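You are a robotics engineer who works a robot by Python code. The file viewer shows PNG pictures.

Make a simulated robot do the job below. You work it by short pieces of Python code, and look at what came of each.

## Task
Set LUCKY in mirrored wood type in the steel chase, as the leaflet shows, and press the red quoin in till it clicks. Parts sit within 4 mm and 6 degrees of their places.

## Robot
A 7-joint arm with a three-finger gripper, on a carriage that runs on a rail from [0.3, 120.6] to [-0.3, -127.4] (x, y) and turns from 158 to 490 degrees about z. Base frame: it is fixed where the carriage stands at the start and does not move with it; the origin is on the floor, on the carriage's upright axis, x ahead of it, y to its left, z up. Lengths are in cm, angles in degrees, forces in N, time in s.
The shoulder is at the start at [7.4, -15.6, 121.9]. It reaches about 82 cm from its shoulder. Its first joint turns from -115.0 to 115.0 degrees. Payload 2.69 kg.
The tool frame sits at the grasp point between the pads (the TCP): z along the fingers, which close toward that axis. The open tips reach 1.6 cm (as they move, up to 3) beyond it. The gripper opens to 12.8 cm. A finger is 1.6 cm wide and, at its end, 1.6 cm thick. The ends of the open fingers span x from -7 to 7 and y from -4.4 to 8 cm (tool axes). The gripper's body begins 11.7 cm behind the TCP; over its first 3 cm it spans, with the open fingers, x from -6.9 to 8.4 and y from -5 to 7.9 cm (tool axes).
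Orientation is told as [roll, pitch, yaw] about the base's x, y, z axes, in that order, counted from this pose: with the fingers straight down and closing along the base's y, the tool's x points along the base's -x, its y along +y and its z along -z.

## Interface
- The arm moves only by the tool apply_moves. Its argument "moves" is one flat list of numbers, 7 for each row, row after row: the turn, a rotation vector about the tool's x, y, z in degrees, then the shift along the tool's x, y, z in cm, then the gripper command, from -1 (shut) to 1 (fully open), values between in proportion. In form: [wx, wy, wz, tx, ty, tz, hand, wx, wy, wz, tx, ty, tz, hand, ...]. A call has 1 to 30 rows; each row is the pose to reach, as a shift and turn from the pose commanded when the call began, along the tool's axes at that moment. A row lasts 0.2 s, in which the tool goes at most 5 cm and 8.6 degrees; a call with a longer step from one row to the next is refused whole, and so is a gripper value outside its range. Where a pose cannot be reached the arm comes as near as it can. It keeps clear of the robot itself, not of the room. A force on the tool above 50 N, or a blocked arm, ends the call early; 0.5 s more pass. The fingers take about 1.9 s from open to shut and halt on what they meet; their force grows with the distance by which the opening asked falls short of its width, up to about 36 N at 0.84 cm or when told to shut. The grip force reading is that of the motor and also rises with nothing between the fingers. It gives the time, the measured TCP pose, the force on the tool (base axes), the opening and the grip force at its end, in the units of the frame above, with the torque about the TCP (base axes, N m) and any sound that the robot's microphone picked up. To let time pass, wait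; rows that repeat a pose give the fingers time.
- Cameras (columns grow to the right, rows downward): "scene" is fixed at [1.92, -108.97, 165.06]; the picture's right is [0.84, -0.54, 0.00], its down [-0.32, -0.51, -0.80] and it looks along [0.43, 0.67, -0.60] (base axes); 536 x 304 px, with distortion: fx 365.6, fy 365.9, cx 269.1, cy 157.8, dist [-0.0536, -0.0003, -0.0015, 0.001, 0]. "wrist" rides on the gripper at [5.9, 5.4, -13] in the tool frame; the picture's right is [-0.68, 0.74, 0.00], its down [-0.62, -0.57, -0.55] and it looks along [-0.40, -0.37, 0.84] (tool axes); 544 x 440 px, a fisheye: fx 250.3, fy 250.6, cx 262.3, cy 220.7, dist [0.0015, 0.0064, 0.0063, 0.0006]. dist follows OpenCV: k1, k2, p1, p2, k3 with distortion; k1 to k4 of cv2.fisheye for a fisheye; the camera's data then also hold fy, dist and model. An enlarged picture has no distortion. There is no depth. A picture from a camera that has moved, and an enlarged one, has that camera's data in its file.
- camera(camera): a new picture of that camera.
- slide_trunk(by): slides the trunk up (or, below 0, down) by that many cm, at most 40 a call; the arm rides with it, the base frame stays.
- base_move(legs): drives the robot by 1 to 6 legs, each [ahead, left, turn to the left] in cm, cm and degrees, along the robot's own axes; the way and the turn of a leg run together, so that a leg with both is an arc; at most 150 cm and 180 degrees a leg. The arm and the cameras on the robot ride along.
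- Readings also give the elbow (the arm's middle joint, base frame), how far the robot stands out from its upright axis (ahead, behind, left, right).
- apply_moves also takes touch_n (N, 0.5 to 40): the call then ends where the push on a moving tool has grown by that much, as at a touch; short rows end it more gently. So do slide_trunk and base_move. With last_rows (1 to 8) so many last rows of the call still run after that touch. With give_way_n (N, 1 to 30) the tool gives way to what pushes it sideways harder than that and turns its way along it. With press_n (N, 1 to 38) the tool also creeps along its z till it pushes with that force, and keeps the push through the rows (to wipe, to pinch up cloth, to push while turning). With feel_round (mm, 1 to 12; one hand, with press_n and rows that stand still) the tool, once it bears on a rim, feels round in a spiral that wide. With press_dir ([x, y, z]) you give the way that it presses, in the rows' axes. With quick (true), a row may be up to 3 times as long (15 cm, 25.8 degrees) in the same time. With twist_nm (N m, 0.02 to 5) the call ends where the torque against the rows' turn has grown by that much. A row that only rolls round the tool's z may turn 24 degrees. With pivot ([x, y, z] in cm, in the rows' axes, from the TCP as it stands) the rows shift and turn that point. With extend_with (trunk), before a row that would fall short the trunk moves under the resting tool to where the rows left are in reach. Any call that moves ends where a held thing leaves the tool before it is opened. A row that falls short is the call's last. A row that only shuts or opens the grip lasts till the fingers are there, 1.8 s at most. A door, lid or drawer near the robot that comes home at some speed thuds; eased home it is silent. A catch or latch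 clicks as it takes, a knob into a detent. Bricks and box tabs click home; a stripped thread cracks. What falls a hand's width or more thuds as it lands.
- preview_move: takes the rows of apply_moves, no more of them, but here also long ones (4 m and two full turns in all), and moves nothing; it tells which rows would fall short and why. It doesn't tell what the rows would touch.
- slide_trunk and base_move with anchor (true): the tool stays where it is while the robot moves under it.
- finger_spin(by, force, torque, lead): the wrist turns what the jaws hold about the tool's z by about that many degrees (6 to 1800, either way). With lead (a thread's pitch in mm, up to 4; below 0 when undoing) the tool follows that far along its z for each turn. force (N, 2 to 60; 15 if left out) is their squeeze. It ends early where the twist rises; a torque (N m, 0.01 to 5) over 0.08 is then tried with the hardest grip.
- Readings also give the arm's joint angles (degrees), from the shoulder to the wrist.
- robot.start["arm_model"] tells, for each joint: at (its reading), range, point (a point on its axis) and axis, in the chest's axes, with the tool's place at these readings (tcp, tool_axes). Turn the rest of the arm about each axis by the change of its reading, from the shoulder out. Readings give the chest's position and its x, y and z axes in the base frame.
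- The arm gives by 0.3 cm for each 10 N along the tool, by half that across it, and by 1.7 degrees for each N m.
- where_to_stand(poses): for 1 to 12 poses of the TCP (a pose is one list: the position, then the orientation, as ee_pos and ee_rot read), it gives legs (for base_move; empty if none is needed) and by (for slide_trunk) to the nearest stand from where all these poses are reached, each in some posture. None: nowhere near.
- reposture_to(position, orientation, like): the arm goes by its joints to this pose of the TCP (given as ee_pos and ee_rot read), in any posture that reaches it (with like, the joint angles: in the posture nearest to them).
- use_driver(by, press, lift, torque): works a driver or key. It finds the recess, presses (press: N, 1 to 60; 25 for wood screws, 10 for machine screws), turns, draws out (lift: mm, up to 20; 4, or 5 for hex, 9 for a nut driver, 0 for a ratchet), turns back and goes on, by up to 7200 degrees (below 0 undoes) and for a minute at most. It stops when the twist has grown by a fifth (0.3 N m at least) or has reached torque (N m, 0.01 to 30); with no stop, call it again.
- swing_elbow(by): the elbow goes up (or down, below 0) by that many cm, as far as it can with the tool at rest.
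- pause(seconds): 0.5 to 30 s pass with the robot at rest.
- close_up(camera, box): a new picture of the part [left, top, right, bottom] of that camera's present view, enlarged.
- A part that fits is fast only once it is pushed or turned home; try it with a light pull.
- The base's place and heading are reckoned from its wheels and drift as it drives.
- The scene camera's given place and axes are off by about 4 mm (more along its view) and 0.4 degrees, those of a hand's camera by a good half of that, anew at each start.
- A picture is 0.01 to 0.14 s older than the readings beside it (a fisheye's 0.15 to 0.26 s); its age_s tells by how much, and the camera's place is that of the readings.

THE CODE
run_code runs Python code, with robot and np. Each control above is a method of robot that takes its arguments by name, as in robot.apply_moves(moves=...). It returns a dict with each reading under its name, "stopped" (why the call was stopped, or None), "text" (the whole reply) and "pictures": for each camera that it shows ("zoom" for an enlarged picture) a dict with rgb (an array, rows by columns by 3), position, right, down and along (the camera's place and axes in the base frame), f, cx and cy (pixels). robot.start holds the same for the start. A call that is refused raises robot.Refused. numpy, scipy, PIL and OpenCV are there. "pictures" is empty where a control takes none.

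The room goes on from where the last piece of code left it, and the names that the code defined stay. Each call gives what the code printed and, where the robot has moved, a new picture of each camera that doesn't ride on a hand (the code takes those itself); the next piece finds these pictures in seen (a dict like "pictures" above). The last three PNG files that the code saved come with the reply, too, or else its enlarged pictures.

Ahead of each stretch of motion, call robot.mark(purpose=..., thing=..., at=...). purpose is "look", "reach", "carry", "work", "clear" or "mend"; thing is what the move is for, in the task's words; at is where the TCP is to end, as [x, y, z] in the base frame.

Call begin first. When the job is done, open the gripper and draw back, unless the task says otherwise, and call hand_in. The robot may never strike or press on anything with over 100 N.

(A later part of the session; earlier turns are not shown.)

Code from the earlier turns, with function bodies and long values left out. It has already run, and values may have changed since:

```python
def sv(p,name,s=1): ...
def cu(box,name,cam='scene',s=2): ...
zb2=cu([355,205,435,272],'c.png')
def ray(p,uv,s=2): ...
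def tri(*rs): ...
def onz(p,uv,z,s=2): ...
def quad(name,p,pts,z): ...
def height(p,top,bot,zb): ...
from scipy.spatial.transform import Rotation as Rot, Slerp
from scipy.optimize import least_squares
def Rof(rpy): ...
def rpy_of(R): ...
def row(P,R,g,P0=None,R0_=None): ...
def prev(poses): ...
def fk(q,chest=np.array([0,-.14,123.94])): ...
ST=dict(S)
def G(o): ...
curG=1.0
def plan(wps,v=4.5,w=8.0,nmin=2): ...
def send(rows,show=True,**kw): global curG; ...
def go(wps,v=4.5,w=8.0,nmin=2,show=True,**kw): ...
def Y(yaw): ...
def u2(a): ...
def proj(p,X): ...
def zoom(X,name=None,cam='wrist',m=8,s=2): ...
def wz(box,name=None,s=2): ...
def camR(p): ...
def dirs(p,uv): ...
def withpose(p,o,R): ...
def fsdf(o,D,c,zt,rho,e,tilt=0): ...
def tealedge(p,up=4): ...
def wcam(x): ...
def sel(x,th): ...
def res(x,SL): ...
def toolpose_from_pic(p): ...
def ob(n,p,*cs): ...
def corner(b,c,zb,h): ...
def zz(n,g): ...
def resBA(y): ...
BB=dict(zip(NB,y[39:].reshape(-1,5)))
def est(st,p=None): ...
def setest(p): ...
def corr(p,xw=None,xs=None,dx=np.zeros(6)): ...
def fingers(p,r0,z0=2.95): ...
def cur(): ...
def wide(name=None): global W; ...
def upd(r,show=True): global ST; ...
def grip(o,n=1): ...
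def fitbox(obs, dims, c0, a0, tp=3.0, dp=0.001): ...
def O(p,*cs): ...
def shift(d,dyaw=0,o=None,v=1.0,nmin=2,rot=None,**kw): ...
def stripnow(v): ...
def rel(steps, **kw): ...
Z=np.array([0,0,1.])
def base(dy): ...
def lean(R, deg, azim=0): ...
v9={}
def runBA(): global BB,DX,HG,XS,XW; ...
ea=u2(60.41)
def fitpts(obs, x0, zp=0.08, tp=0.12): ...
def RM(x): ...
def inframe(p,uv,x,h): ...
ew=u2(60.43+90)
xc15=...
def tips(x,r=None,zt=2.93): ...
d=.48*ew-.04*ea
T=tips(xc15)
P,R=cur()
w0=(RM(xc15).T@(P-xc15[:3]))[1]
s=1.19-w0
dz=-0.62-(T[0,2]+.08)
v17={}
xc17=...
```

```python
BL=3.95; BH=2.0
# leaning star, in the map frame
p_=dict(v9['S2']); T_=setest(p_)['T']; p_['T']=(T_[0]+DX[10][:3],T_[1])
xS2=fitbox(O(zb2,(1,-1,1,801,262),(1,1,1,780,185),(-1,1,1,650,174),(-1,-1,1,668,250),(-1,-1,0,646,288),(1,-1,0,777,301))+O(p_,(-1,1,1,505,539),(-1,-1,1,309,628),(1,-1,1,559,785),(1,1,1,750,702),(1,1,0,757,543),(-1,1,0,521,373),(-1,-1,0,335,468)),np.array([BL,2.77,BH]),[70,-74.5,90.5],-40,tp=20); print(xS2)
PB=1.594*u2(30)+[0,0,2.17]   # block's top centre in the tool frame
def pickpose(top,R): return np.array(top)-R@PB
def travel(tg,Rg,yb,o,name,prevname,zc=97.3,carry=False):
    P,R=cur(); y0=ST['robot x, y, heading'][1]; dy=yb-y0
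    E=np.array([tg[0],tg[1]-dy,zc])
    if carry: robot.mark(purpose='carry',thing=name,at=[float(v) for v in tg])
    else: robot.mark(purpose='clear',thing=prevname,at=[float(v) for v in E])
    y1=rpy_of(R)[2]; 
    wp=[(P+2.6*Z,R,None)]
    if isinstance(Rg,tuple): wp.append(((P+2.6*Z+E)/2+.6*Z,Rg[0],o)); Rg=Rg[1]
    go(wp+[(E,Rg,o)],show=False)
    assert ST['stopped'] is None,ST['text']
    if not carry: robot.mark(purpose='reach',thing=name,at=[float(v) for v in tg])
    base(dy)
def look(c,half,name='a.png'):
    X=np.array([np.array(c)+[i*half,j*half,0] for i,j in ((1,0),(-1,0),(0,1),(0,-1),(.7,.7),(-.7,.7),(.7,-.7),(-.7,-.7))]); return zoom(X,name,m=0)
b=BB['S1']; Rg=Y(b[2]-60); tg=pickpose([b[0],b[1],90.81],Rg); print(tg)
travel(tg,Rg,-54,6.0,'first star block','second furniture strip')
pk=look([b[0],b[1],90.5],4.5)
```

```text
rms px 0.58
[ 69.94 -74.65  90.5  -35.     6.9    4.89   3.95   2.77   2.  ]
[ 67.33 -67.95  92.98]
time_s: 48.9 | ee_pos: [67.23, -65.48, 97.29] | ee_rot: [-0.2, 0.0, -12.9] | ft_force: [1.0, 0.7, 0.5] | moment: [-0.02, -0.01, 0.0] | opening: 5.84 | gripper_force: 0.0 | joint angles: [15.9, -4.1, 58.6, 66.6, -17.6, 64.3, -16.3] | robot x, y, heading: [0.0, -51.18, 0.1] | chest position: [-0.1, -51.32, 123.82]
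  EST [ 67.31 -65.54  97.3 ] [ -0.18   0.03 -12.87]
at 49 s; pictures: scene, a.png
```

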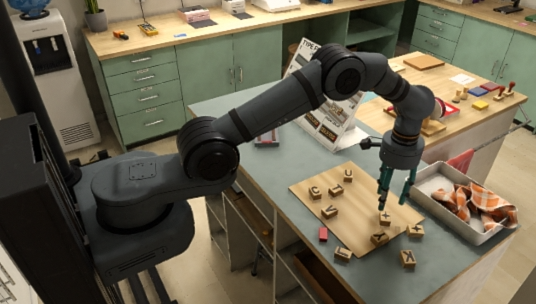

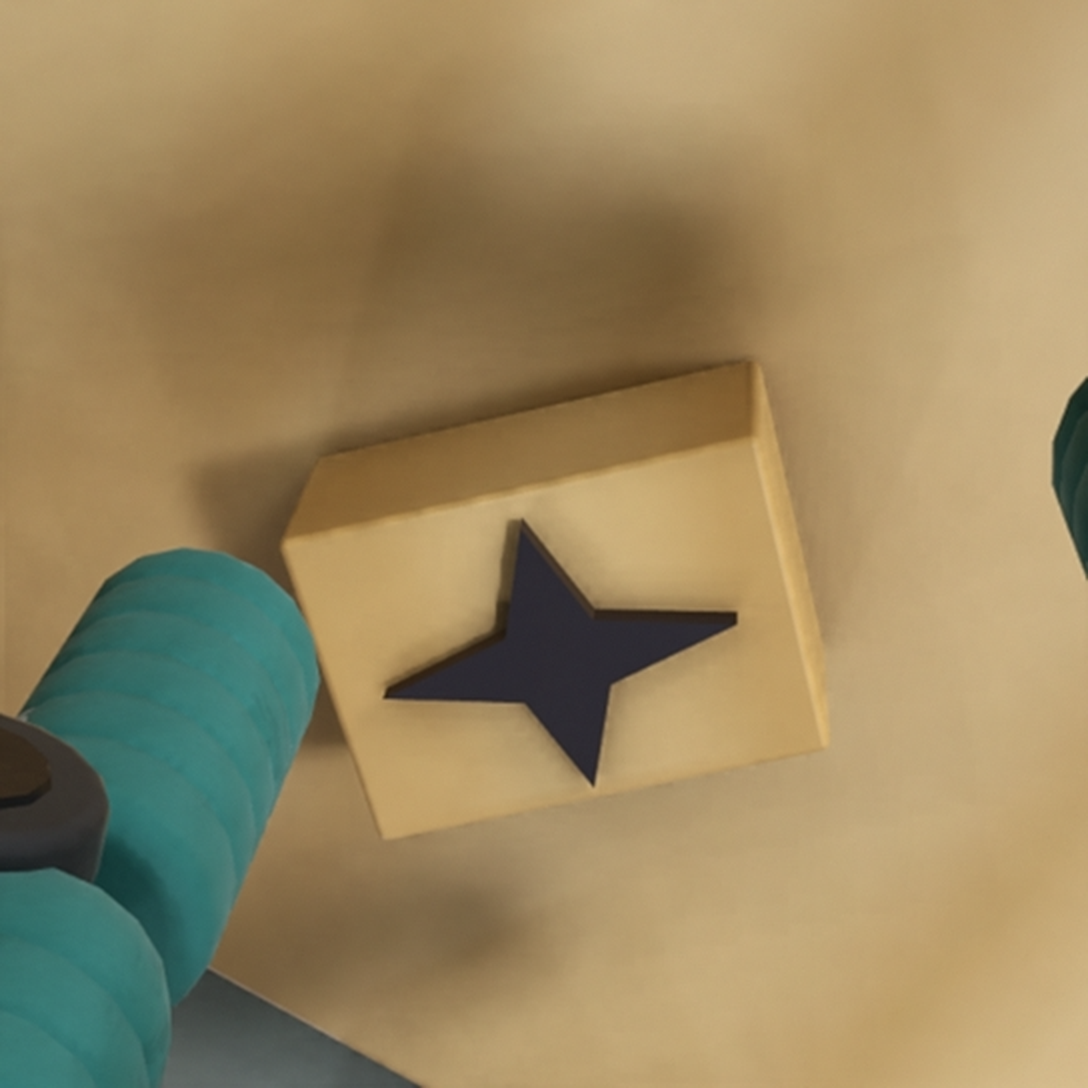

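```python
def blockfit(p,pts,z,verbose=True):
    # pts: top-left, top-right, bottom-right, bottom-left of the top face (picture order)
    q=corr(p); X=np.array([onz(q,uv,z) for uv in pts]); l=(X[1]-X[0]+X[2]-X[3])/2; w_=(X[0]-X[3]+X[1]-X[2])/2
    a1=np.degrees(np.arctan2(l[1],l[0])); a2=np.degrees(np.arctan2(-w_[0],w_[1])); a2=a1+(a2-a1+180)%360-180
    print('centre',X.mean(0),'L',round(np.linalg.norm(l),3),'W',round(np.linalg.norm(w_),3),'ang',round(a1,2),round(a2,2)); return X.mean(0),(2*a1+a2)/3
c,a=blockfit(pk,[(280,541),(755,436),(822,749),(384,840)],90.8)
print('star',[u2(a)@(onz(corr(pk),uv,90.98)-c) for uv in ((384,698),(738,624))])
def down_to(c,Rg,o=6.0):
    tg=pickpose(c,Rg); P,R=cur()
    go([(tg+2.0*Z,Rg,o),(tg,Rg,o)],v=1.8)
    P,R=cur(); print('target',tg,'block in tool',R.T@(c-P)-PB)
down_to(c,Y(a-60))
HB=[205,140,315,235]
h=wz(HB,'a.png')
```

```text
centre [ 66.3 -66.7  90.8] L 3.869 W 2.747 ang 47.37 47.1
star [np.float64(-1.489254999378005), np.float64(1.4934222369663248)]
time_s: 50.3 | ee_pos: [67.6, -67.79, 93.12] | ee_rot: [-0.2, 0.0, -13.0] | ft_force: [0.1, -0.2, 0.0] | moment: [-0.02, -0.02, -0.01] | opening: 5.84 | gripper_force: 0.1 | joint angles: [16.9, -3.0, 65.4, 62.6, -16.6, 60.9, -17.2] | joints allow a turn about the tool's z of: [200.0, -150.0] | robot x, y, heading: [0.0, -51.23, 0.1] | chest position: [-0.16, -51.48, 123.94]
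  EST [ 67.54 -67.8   93.15] [ -0.16   0.04 -12.95]
target [ 67.47 -67.78  92.97] block in tool [0.08 0.01 0.18]
at 50 s; pictures: scene, a.png
```

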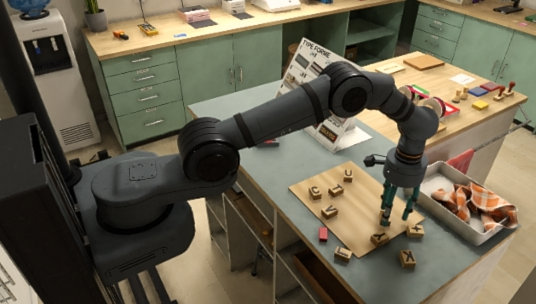

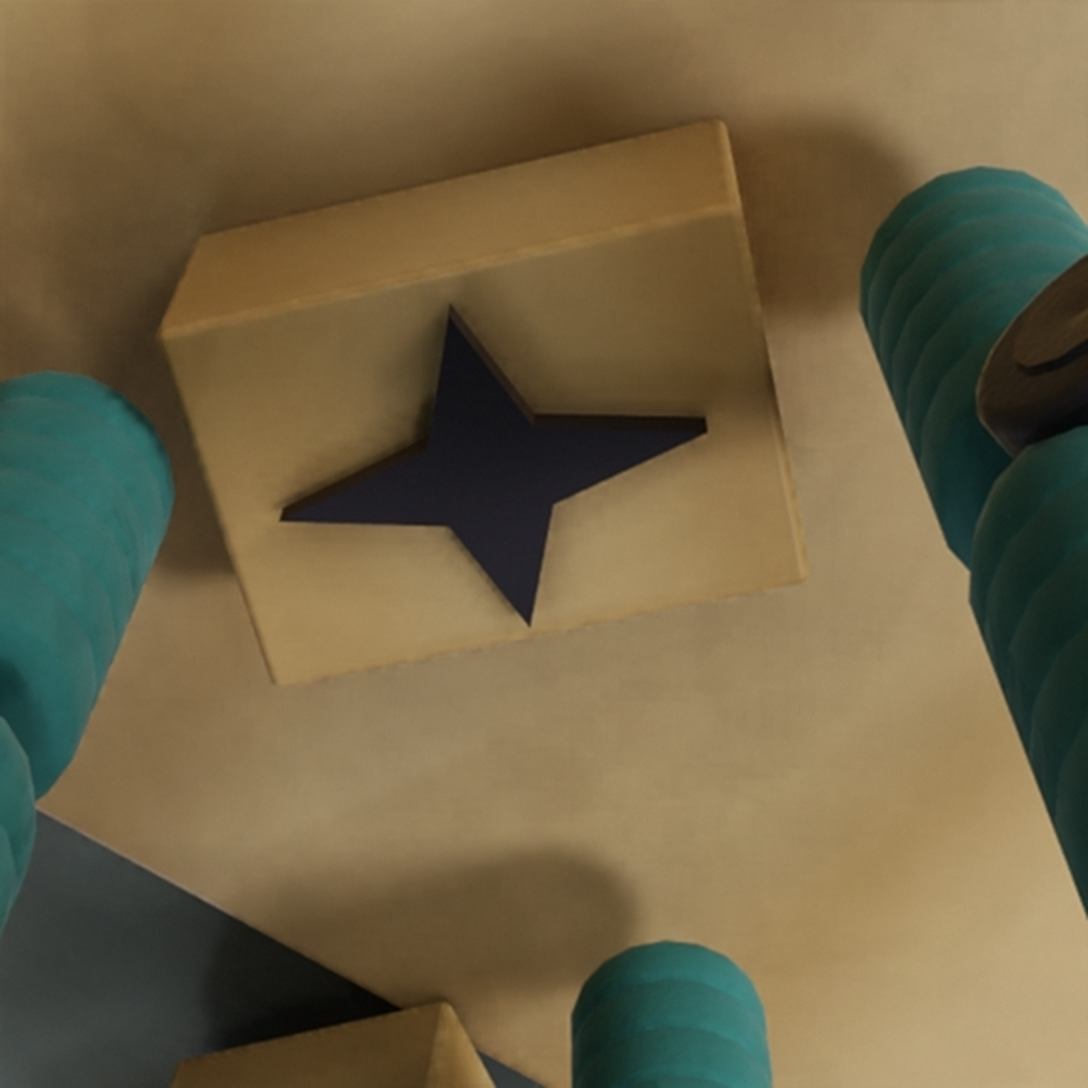

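```python
c2,a2=blockfit(h,[(158,334),(739,203),(801,582),(275,686)],90.8)
for uv1,uv2 in (((384,698),(279,520)),((738,624),(707,432)),((594,788),(530,628)),((280,541),(158,334)),((384,840),(275,686))): print(tri(ray(corr(pk),uv1),ray(corr(h),uv2)))
def close(c,o=4.0):
    P,R=cur(); d=pickpose(c,R)-P; print('corr',d)
    if np.linalg.norm(d)<.09: rel([(0*Z,o)])
    else: rel([(d,5.4),(d,o)])
close(c2)
h=wz(HB,'a.png'); print(fingers(h,3.16).round(3).tolist())
```

```text
centre [ 66.31 -66.94  90.8 ] L 3.909 W 2.74 ang 47.15 46.52
(array([ 66.  , -70.24,  85.92]), [0.1, 0.1])
(array([ 67.92, -66.47,  88.77]), [0.09, 0.09])
(array([ 67.48, -68.16,  89.82]), [0.11, 0.11])
(array([ 64.73, -73.  ,  77.03]), [0.01, 0.01])
(array([ 65.86, -68.78,  91.57]), [0.11, 0.11])
corr [-0.06 -0.22 -0.18]
time_s: 51.1 | ee_pos: [67.38, -67.96, 93.09] | ee_rot: [-0.2, 0.0, -13.0] | ft_force: [-0.5, -0.2, -0.5] | moment: [0.0, -0.01, 0.02] | opening: 4.8 | gripper_force: 27.6 | joint angles: [17.1, -3.0, 65.4, 62.8, -16.5, 60.6, -17.3] | joints allow a turn about the tool's z of: [200.0, -150.0] | robot x, y, heading: [0.0, -51.23, 0.1] | chest position: [-0.14, -51.48, 123.94]
  EST [ 67.37 -68.02  93.07] [ -0.22   0.03 -12.97]
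[[3.16, 2.974, 0.002, 47.0], [3.145, 2.95, -0.024, 19.0], [3.168, 3.023, -0.013, 121.0]]
at 51 s; pictures: scene, a.png
```

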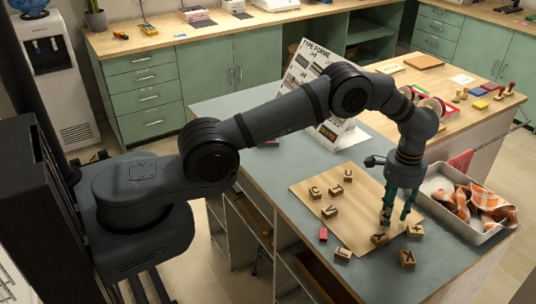

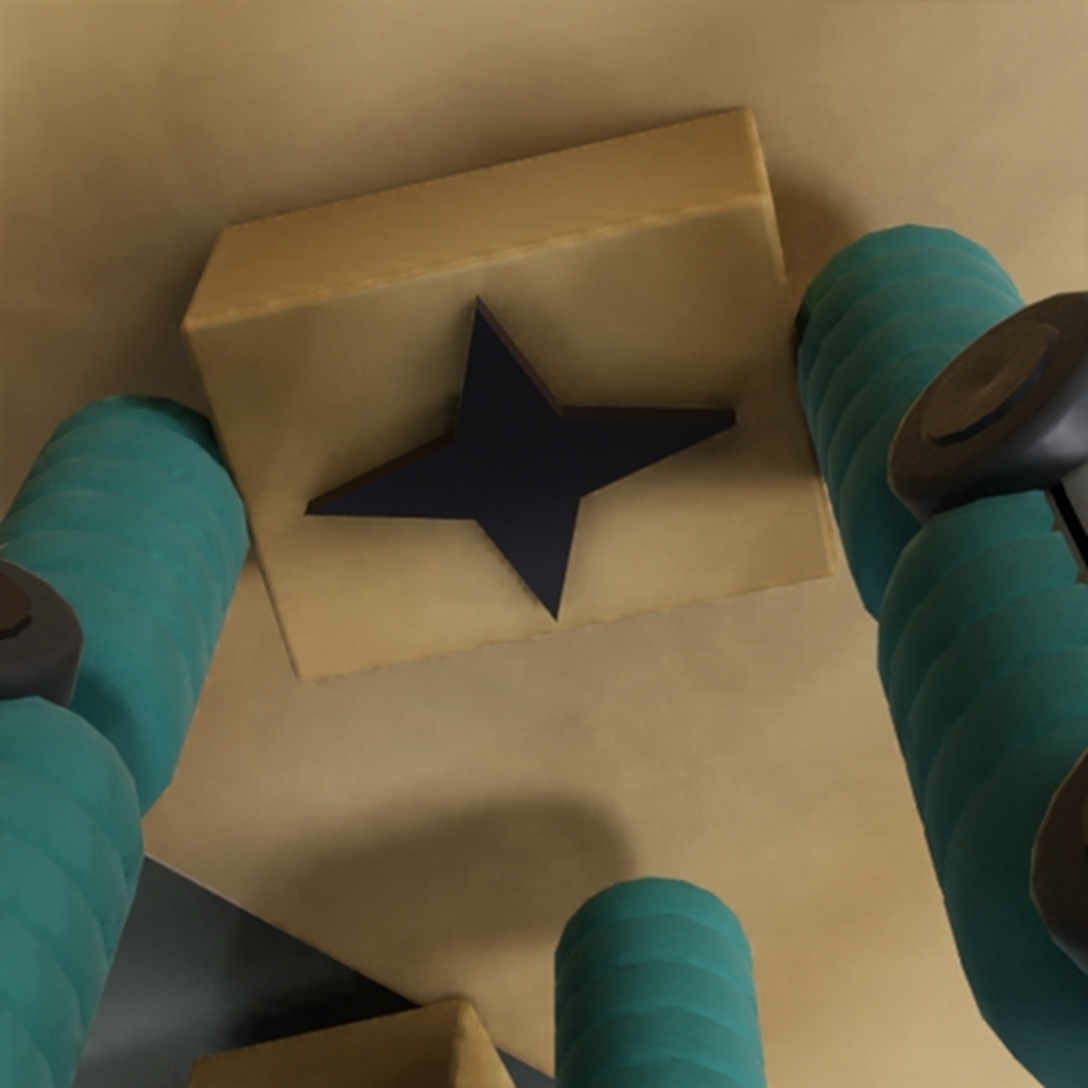

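```python
def inhand(p,pts,z):
    c,a=blockfit(p,pts,z); P,R=cur(); H_=(R.T@(c-P),R.T@Rot.from_euler('z',a,degrees=True).as_matrix()); print('in tool',H_[0]-PB,'yaw off',(a-60-rpy_of(R)[2]+180)%360-180); return H_
HELD=inhand(h,[(181,326),(771,194),(833,576),(299,682)],90.8)
CH=np.array([63.11,-8.13,90.17]); CHA=60.44; ea=u2(CHA); ew=u2(CHA+90)
def placepose(a_): return pickpose(CH+a_*ea+1.05*Z,Y(CHA-150))
tg=placepose(8.6); print(tg)
travel(tg,Y(CHA-150),-12,None,'first star block',None,carry=True)
wide('a.png'); pl=wz([160,80,370,290],'b.png')
```

```text
centre [ 66.26 -66.98  90.8 ] L 3.935 W 2.747 ang 47.12 46.81
in tool [-0.06 -0.02  0.1 ] yaw off -0.013329155798032843
[66.57 -2.04 93.39]
time_s: 57.0 | ee_pos: [66.7, -0.58, 97.37] | ee_rot: [0.0, 0.4, -88.8] | ft_force: [0.2, 0.4, -0.5] | moment: [0.05, -0.01, -0.02] | opening: 4.8 | gripper_force: 27.8 | joint angles: [-11.2, 2.5, 55.4, 73.8, -15.3, 59.4, 81.8] | robot x, y, heading: [0.24, -11.43, 0.7] | chest position: [-0.03, -11.62, 123.93]
  EST [66.65 -0.69 97.37] [ -0.04   0.44 -88.75]
at 57 s; pictures: scene, a.png, b.png
```

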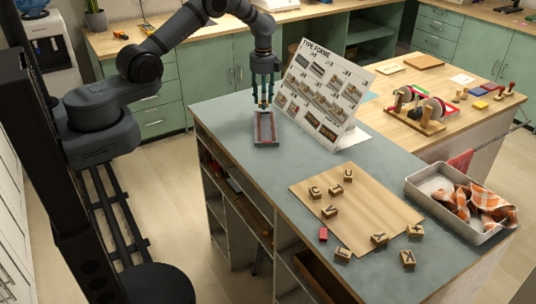

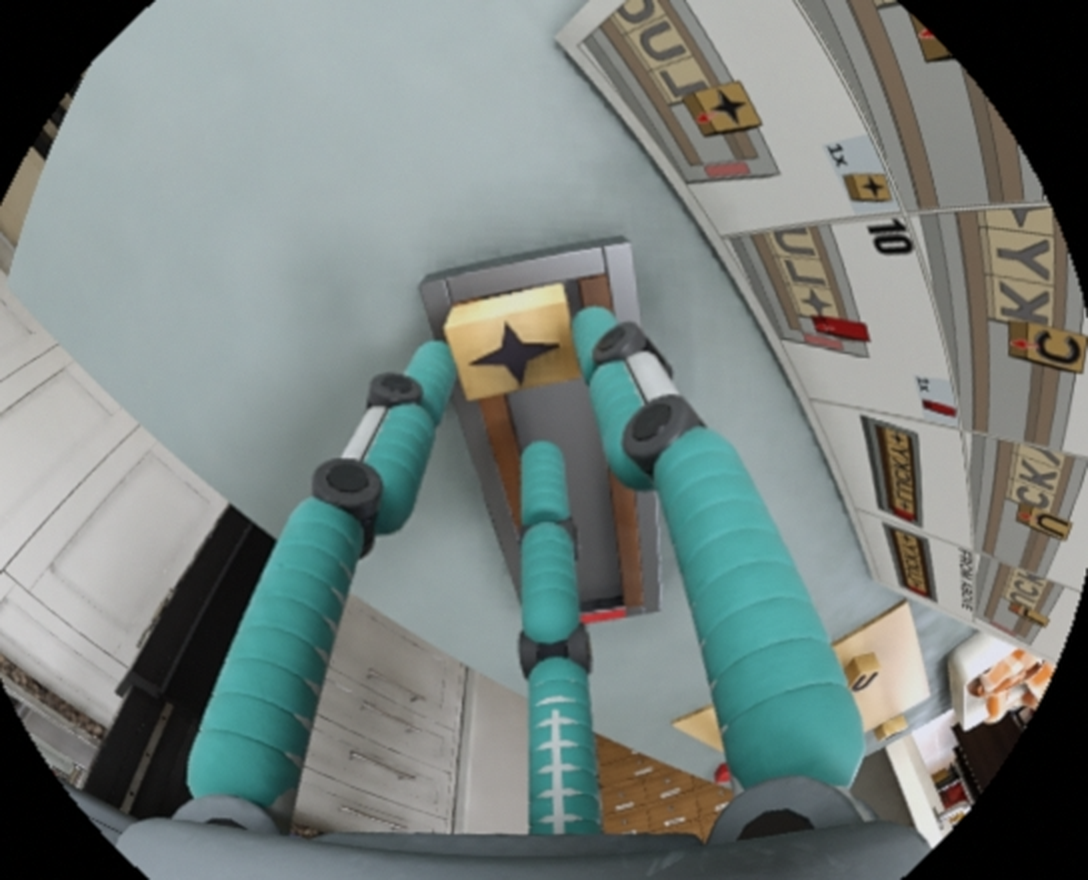

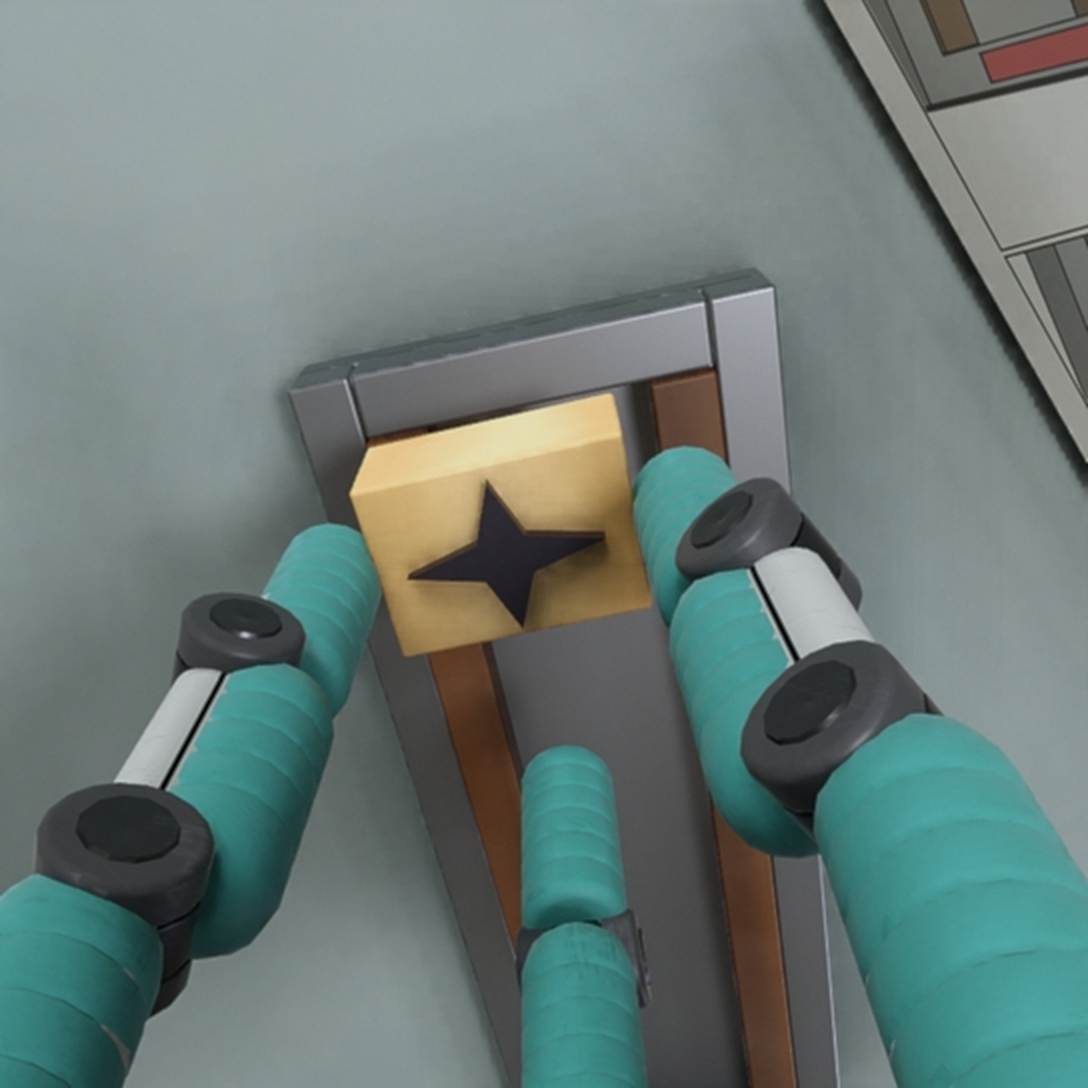

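```python
def fitpts(obs,x0,zp=.08,tp=.12):
    cc={id(p):corr(p) for p,_ in obs}
    def one(x,R,p,c):
        uv=(np.array(c[3:],float)+.5)/2-.5; q=cc[id(p)]
        if c[0] is not None and c[1] is not None: return proj(q,x[:3]+R@np.array(c[:3]))[0]-uv
        o,d=ray(q,c[3:]); o=R.T@(o-x[:3]); d=R.T@d; t=(c[2]-o[2])/d[2]; X=o+d*t; i=1 if c[0] is None else 0
        return np.array([(X[i]-c[i])*q['f']/t])
    def rf(x):
        R=RM(x); return np.r_[np.concatenate([one(x,R,p,c) for p,c in obs])/.7,x[4:6]/tp,(x[2]-x0[2])/zp]
    f=least_squares(rf,np.r_[x0[:4],0,0],loss='soft_l1'); print('  res px',(f.fun[:-3]*.7).round(1),'\n  chase',f.x); return f.x
X0=np.r_[CH,CHA]
def heldin(x):
    P,R=cur(); c=RM(x).T@(P+R@HELD[0]-x[:3]); Rb=RM(x).T@R@HELD[1]
    rv=np.degrees(Rot.from_matrix(Rb@Rot.from_euler('z',90,degrees=True).as_matrix()).as_rotvec()); print('held top centre',c,'rot',rv); return c,rv
def hover(x,a_,w_=0.015,z_=2.6,v=1.3):
    c,rv=heldin(x); P,R=cur(); Rn=Rot.from_rotvec(-np.radians(RM(x)@rv)).as_matrix()@R
    tg=x[:3]+RM(x)@[a_,w_,z_]-Rn@HELD[0]
    go([(tg+1.0*Z,Rn),(tg,Rn)],v=v); heldin(x)
FAR=lambda a,b,c,d:[(11.53,4.39,0,*a),(11.53,3.22,0,*b),(11.53,-3.22,0,*c),(11.53,-4.39,0,*d)]
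xc=fitpts(O(pl,*FAR((288,391),(351,378),(708,299),(776,285)),(None,4.39,0,509,1087),(None,-4.39,0,839,1087)),X0)
hover(xc,10.38-1.385-0.4)
PBX=[185,110,345,260]
pl=wz(PBX,'a.png')
```

```text
res px [ 0.1 -0.3 -0.3 -0.5 -0.   0.5 -0.1  0.2  1.  -0.1] 
  chase [63.19 -8.04 90.24 60.33  0.02  0.01]
held top centre [9.64 0.66 4.87] rot [ 0.03 -0.45  0.9 ]
time_s: 58.0 | ee_pos: [66.63, -1.87, 95.1] | ee_rot: [-0.3, 0.1, -89.7] | ft_force: [0.2, -0.2, 0.1] | moment: [0.0, 0.03, -0.02] | opening: 4.8 | gripper_force: 27.7 | joint angles: [-10.7, 3.2, 58.1, 73.9, -14.9, 56.4, 82.7] | joints allow a turn about the tool's z of: [100.0, -260.0] | robot x, y, heading: [0.24, -11.42, 0.7] | chest position: [-0.04, -11.6, 123.93]
  EST [66.61 -1.94 95.1 ] [ -0.32   0.05 -89.64]
held top centre [8.51 0.05 2.58] rot [0.08 0.03 0.01]
at 58 s; pictures: scene, a.png
```

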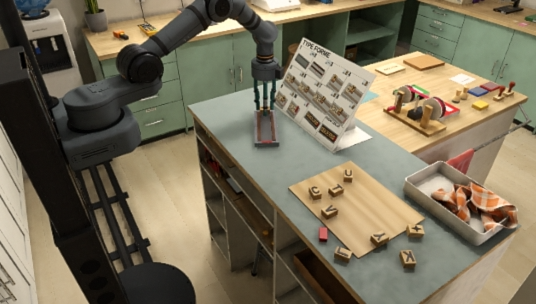

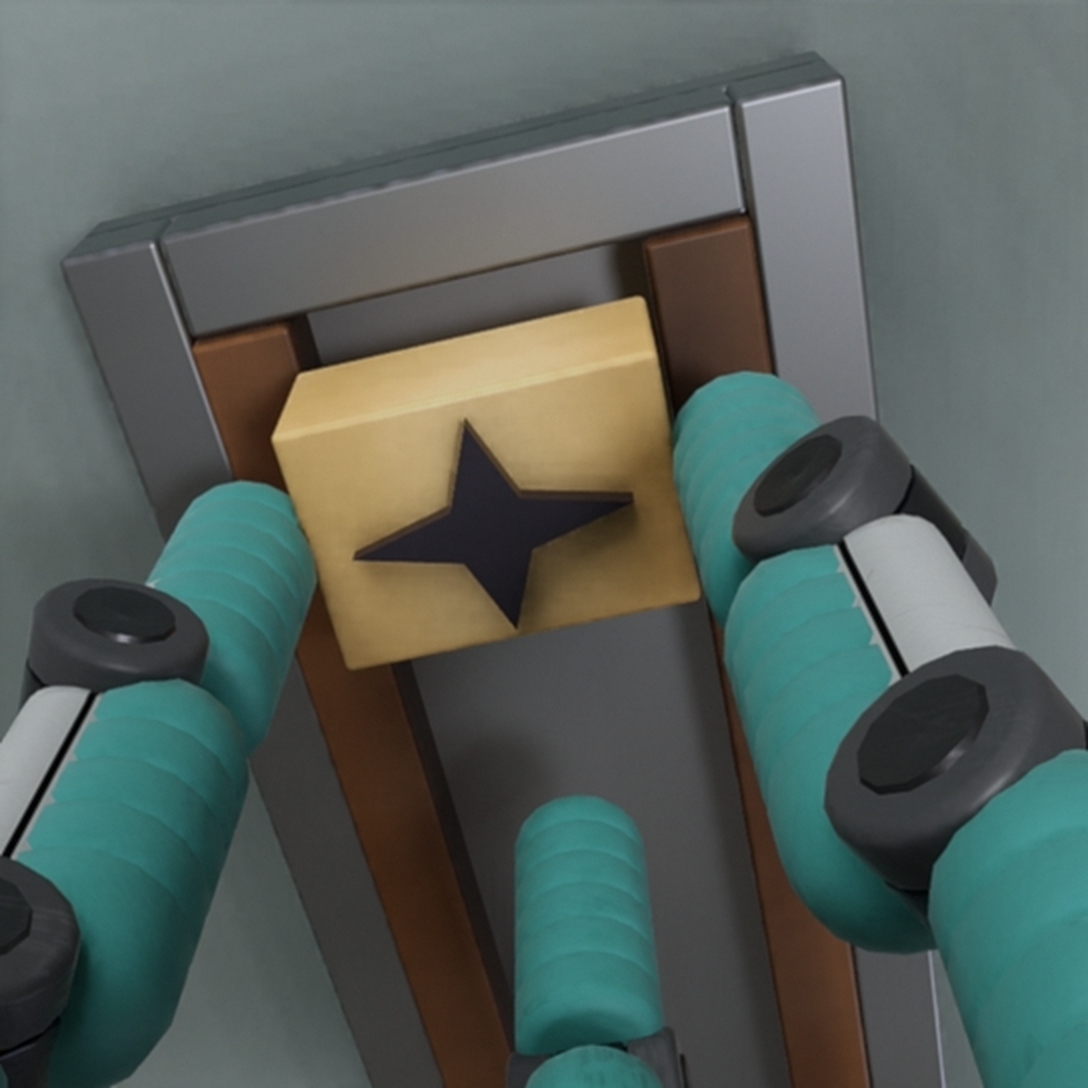

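```python
xc=fitpts(O(pl,*FAR((60,262),(159,238),(735,99),(846,76)),(None,4.39,0,371,1087),(None,-4.39,0,946,1087)),X0)
def gaps(p,x,bl,br,sl,sr):
    c,rv=heldin(x); L=inframe(p,bl,x,c[2]-2); R_=inframe(p,br,x,c[2]-2)
    SL=np.array([inframe(p,uv,x,.29) for uv in sl]); SR=np.array([inframe(p,uv,x,.29) for uv in sr])
    print('bottom corners',L.round(3).tolist(),R_.round(3).tolist(),'\nstrip L',SL[:,:2].round(3).tolist(),'strip R',SR[:,:2].round(3).tolist())
    dw=(SL[0,1]+SR[0,1])/2-((L[1]+R_[1])/2+c[1])/2; print('dw',round(dw,3)); return c,dw
c,dw=gaps(pl,xc,(298,374),(645,294),[(289,327),(393,666),(509,1055)],[(643,243),(709,622),(788,1087)])
```

```text
res px [ 0.  -0.3 -0.  -0.   0.   1.2 -0.1 -0.4  0.2  0. ] 
  chase [63.2  -8.05 90.23 60.3   0.01 -0.01]
held top centre [8.52 0.07 2.59] rot [0.09 0.04 0.04]
bottom corners [9.896, 2.035, 0.594] [9.924, -1.93, 0.594] 
strip L [[10.347, 2.042], [5.925, 2.034], [-0.897, 2.071]] strip R [[10.385, -2.009], [5.674, -2.007], [-2.458, -1.975]]
dw -0.043
at 58 s; pictures: none, as the robot has not moved
```

```python
def insert(c,dw,da=0,zend=1.2,o=4.0):
    d=dw*ew+da*ea; D=c[2]-zend; s0=c[2]-2.29
    ss=[.3*s0,.7*s0,s0+.05,s0+.2]+list(np.linspace(s0+.2,D,5)[1:])
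    r=rel([(d-s*Z,o) for s in ss],touch_n=2.5); heldin(xc); return r
insert(c,dw)
pl=wz(PBX,'a.png')
```

```text
time_s: 60.0 | ee_pos: [66.59, -1.76, 93.68] | ee_rot: [-0.3, 0.1, -89.7] | ft_force: [-0.2, -1.0, -0.7] | moment: [-0.05, 0.0, -0.02] | opening: 4.8 | gripper_force: 27.8 | joint angles: [-10.8, 3.3, 60.0, 73.5, -14.4, 54.6, 83.2] | joints allow a turn about the tool's z of: [100.0, -260.0] | robot x, y, heading: [0.24, -11.43, 0.7] | chest position: [-0.03, -11.59, 123.93]
  EST [66.66 -1.86 93.74] [ -0.33   0.03 -89.59]
held top centre [8.61 0.07 1.24] rot [0.09 0.06 0.1 ]
at 60 s; pictures: scene, a.png
```

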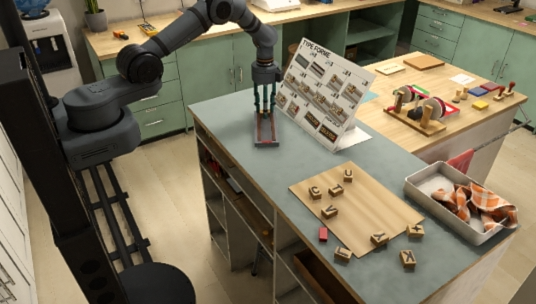

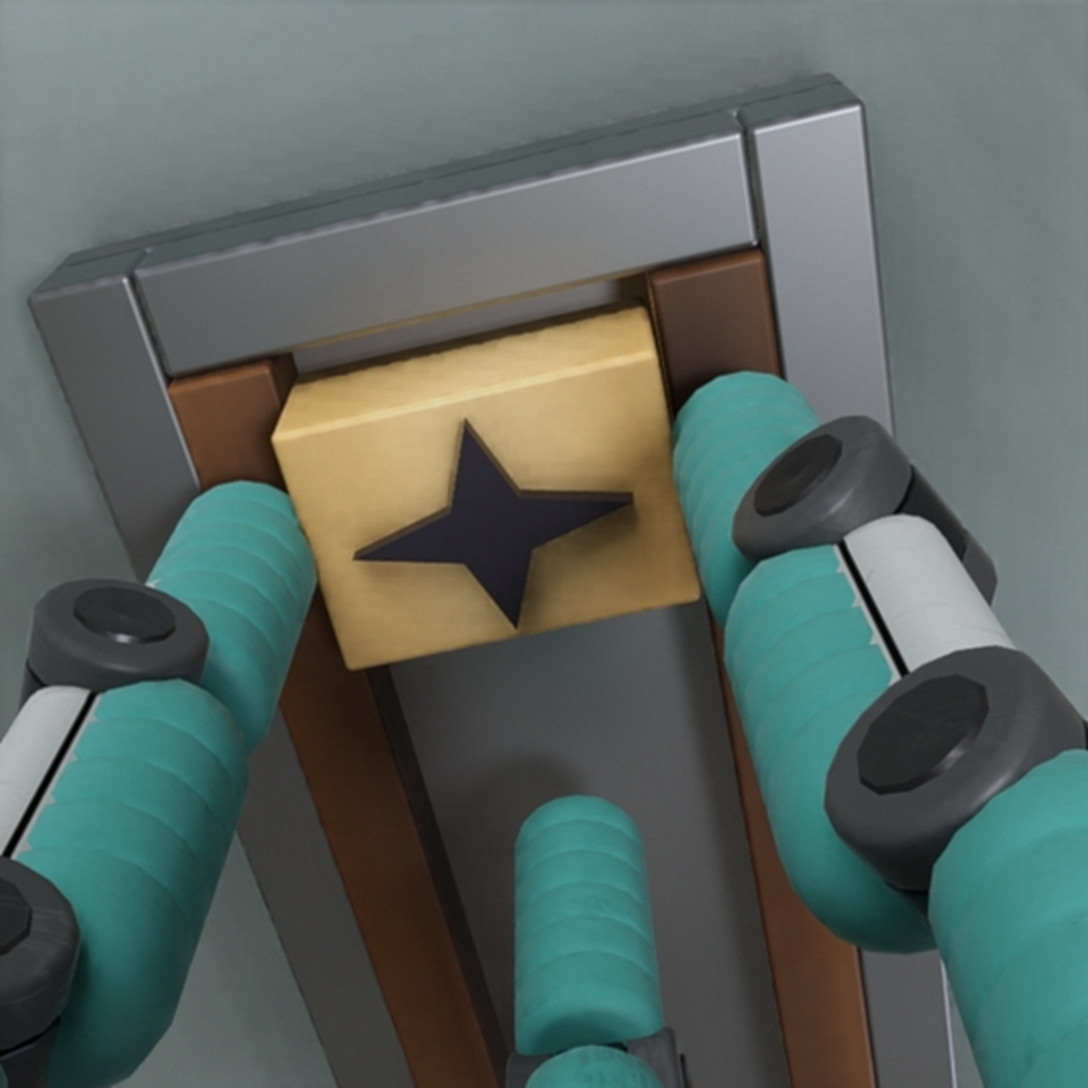

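```python
xc=fitpts(O(pl,*FAR((27,299),(131,274),(747,124),(863,101)),(None,4.39,0,338,1087),(None,-4.39,0,952,1087)),X0); c,rv=heldin(xc)
def snug(gap,dz,o=4.0,extra=.16):
    ss=[gap*.55,gap-.08]+list(np.arange(gap-.02,gap+extra+.001,.06))
    r=rel([(s*ea+dz*Z,o) for s in ss],touch_n=2.0); heldin(xc)
snug(8.995-c[0],1.10-c[2])
pl=wz(PBX,'a.png')
```

```text
res px [-0.3 -0.5  0.2 -0.3 -0.9  2.4  0.3  0.  -0.1  2.2] 
  chase [63.19 -7.99 90.13 60.4   0.03 -0.02]
held top centre [8.57 0.02 1.33] rot [0.07 0.07 0.  ]
time_s: 61.6 | ee_pos: [66.9, -1.5, 93.5] | ee_rot: [-0.3, 0.1, -89.7] | ft_force: [0.3, -0.9, -0.2] | moment: [-0.03, 0.05, -0.01] | opening: 4.8 | gripper_force: 27.5 | joint angles: [-11.0, 3.1, 60.8, 72.2, -14.7, 55.3, 83.5] | joints allow a turn about the tool's z of: [100.0, -260.0] | robot x, y, heading: [0.24, -11.42, 0.7] | chest position: [-0.04, -11.6, 123.93] | stopped in row 6: the force on the tool changed by as much as was asked; the commanded pose now lies on the row's line, as far along as the tool got
  EST [66.9  -1.62 93.55] [ -0.39   0.   -89.62]
held top centre [ 8.89 -0.08  1.13] rot [ 0.1   0.13 -0.03]
at 62 s; pictures: scene, a.png
```

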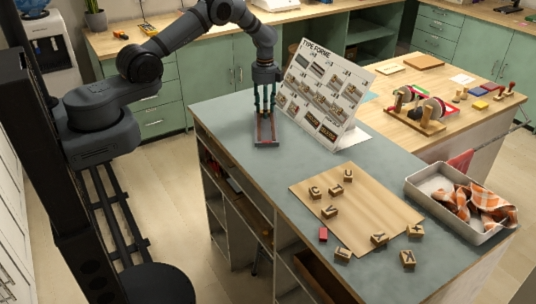

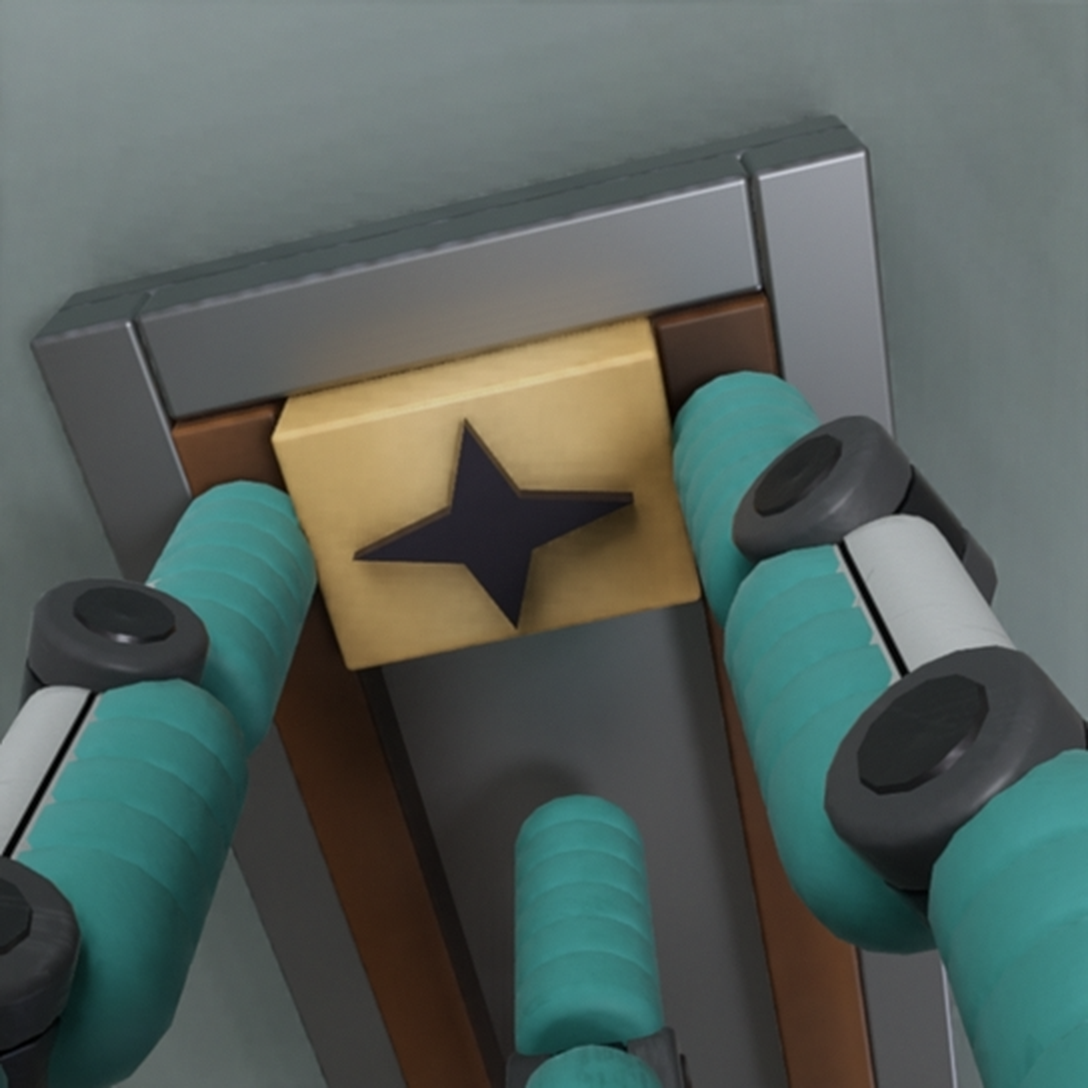

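```python
def release():
    P,R=cur(); rel([(0*Z,5.9)],show=False)
robot.mark(purpose='clear',thing='first star block',at=[float(v) for v in cur()[0]+3*Z])
release()
pl=wz(PBX,'a.png')
```

```text
at 62 s; pictures: scene, a.png
```

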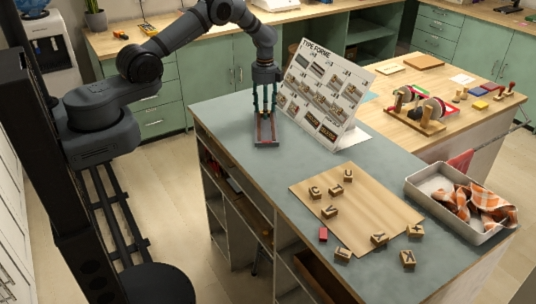

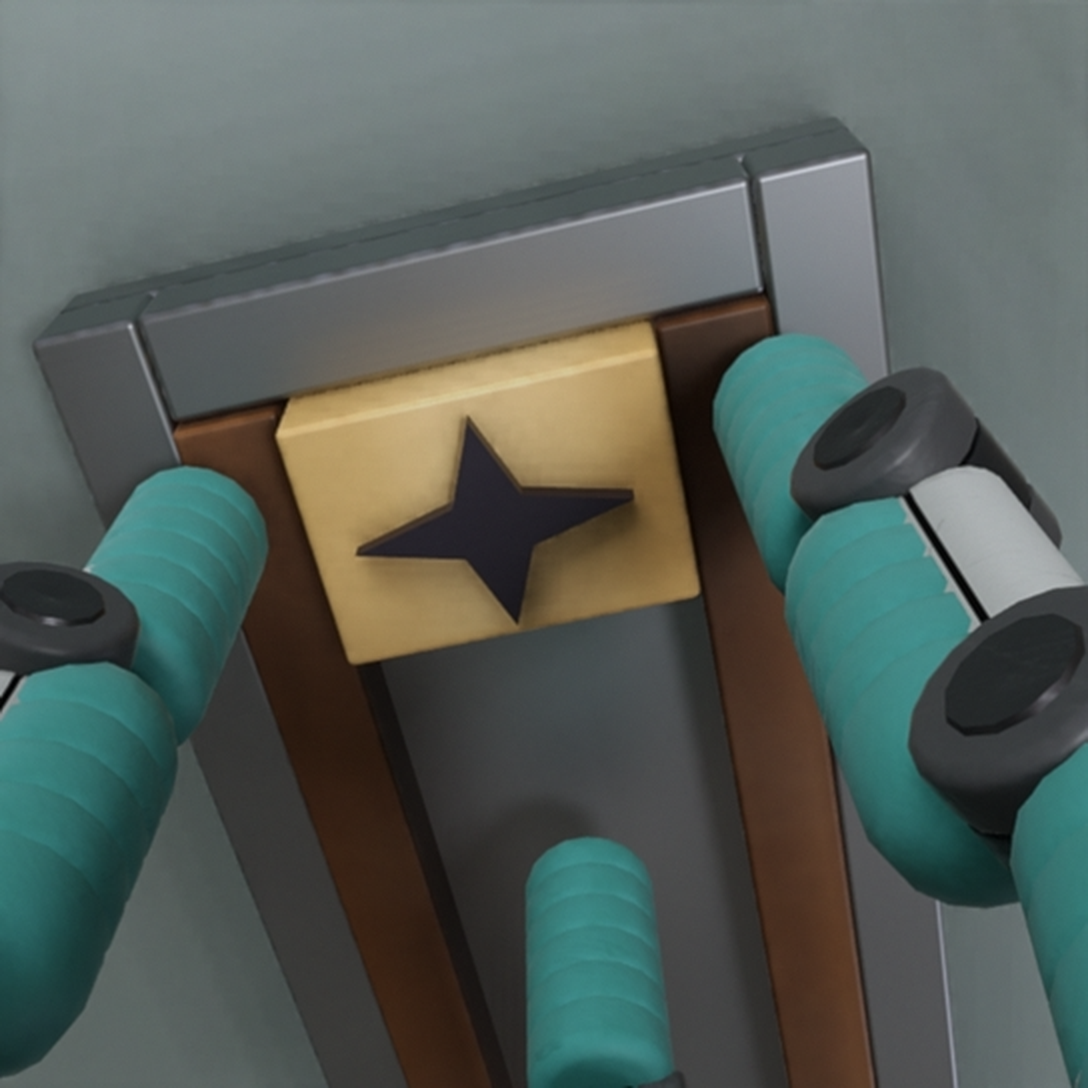

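```python
xc=fitpts(O(pl,*FAR((32,344),(137,317),(753,169),(871,147)),(None,4.39,0,321,1087),(None,-4.39,0,952,1087)),X0)
print([inframe(pl,uv,xc,1.05).round(2).tolist() for uv in ((275,433),(658,348),(700,596),(351,665))])
def send(rows,show=True,**kw):
    global curG
    rows=[list(q) for q in rows]; last=np.zeros(3)
    for q in rows:
        v=np.array(q[:3]); n=np.linalg.norm(v)
        if n>90:
            v2=v*(n-360)/n
            if np.linalg.norm(v2-last)<np.linalg.norm(v-last): v=v2
        q[:3]=v; last=v
    r=robot.apply_moves(moves=[float(x) for q in rows for x in q],**kw); curG=rows[-1][6]; return upd(r,show)
b=BB['Y']; Rg=Y(b[2]-60); tg=pickpose([b[0],b[1],90.8],Rg); print(tg)
P,R=cur(); yb=-66; E=np.array([tg[0],tg[1]-(yb+11.4),97.3])
rows=plan([(P+2.6*Z,R,None),((P+2.6*Z+E)/2+.6*Z,Y(13.5),6),(E,Rg,6)]); print(len(rows),E)
print(robot.preview_move(moves=[float(x) for q in rows[-30:] for x in q])['text'])
```

```text
res px [-0.5 -2.3 -0.2 -0.7 -0.3  3.5  0.   1.1  2.2  1.2] 
  chase [63.18 -8.05 90.22 60.09  0.08  0.01]
[[10.34, 1.94, 1.05], [10.37, -2.0, 1.05], [7.63, -2.0, 1.05], [7.62, 1.91, 1.05]]
[ 59.68 -69.74  92.97]
27 [ 59.68 -15.14  97.3 ]
would fall short: row 23, 24, 25, 26, 27 (row 23: joint 4, 7 at its end (1 is at the shoulder); short by 0.1 cm and 42.0 degrees; another posture of the arm reaches the last pose; with extend_with the robot looks for a place from which the rows are in reach)
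at 62 s; pictures: scene
```

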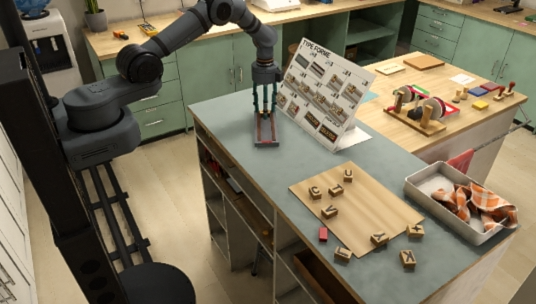

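```python
def unwrap(rows):
    rows=[list(q) for q in rows]; last=np.zeros(3)
    for q in rows:
        v=np.array(q[:3]); n=np.linalg.norm(v)
        if n>90:
            v2=v*(n-360)/n
            if np.linalg.norm(v2-last)<np.linalg.norm(v-last): v=v2
        q[:3]=v; last=v
    return rows
t=robot.preview_move(moves=[float(x) for q in unwrap(rows) for x in q])['text']; print(t)
if t.startswith('every'):
    travel(tg,(Y(13.5),Rg),-58,6.0,'Y block','first star block')
    pk=look([b[0],b[1],90.5],4.5)
```

```text
every row is in reach
time_s: 71.6 | ee_pos: [59.55, -69.63, 97.23] | ee_rot: [-0.2, -0.2, 116.8] | ft_force: [-1.4, -0.3, -0.2] | moment: [0.0, 0.0, 0.0] | opening: 5.9 | gripper_force: 0.1 | joint angles: [29.2, -22.5, 45.5, 96.8, -11.0, 43.7, -134.0] | robot x, y, heading: [-0.27, -58.84, 0.9] | chest position: [-0.13, -58.48, 123.85]
  EST [ 59.53 -69.68  97.24] [ -0.18  -0.17 116.85]
at 72 s; pictures: scene, a.png
```

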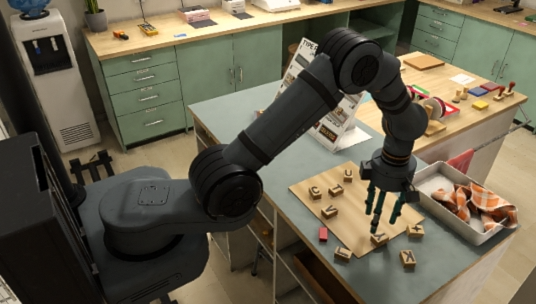

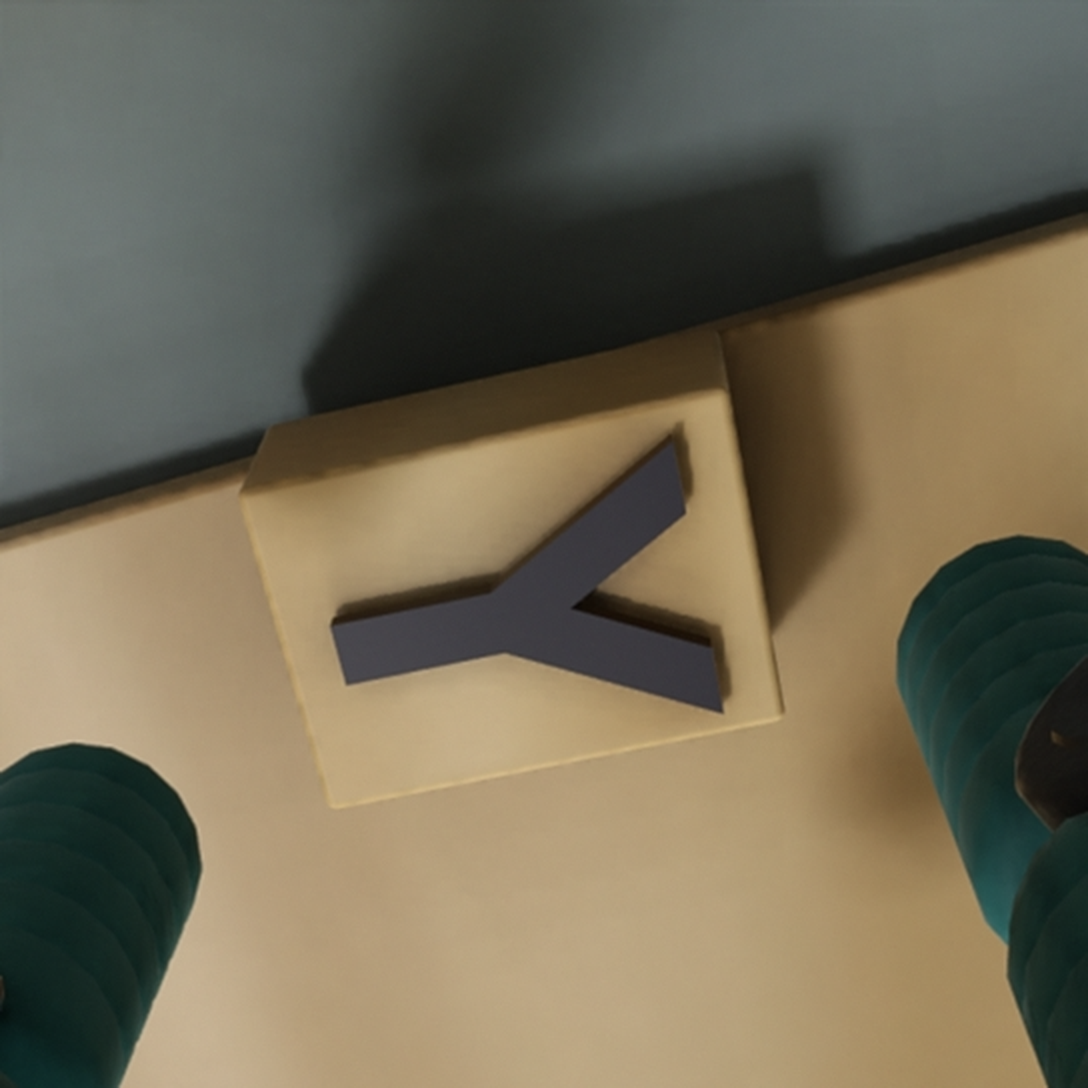

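```python
c,a=blockfit(pk,[(238,494),(728,388),(785,717),(329,809)],90.8)
def down_to(c,Rg,o=6.0):
    tg=pickpose(c,Rg)-0.05*Z; P,R=cur()
    go([(tg+2.0*Z,Rg,o),(tg,Rg,o)],v=1.8,show=False); assert ST['stopped'] is None,ST['text']
    P,R=cur(); print('target',tg,'block in tool',R.T@(c-P)-PB,rpy_of(R))
down_to(c,Y(a-60))
h=wz(HB,'a.png')
```

```text
centre [ 59.72 -71.43  90.8 ] L 3.951 W 2.716 ang 176.14 176.03
target [ 59.83 -69.83  92.92] block in tool [-0.01 -0.13 -0.05] [ -0.18  -0.13 116.31]
at 73 s; pictures: scene, a.png
```

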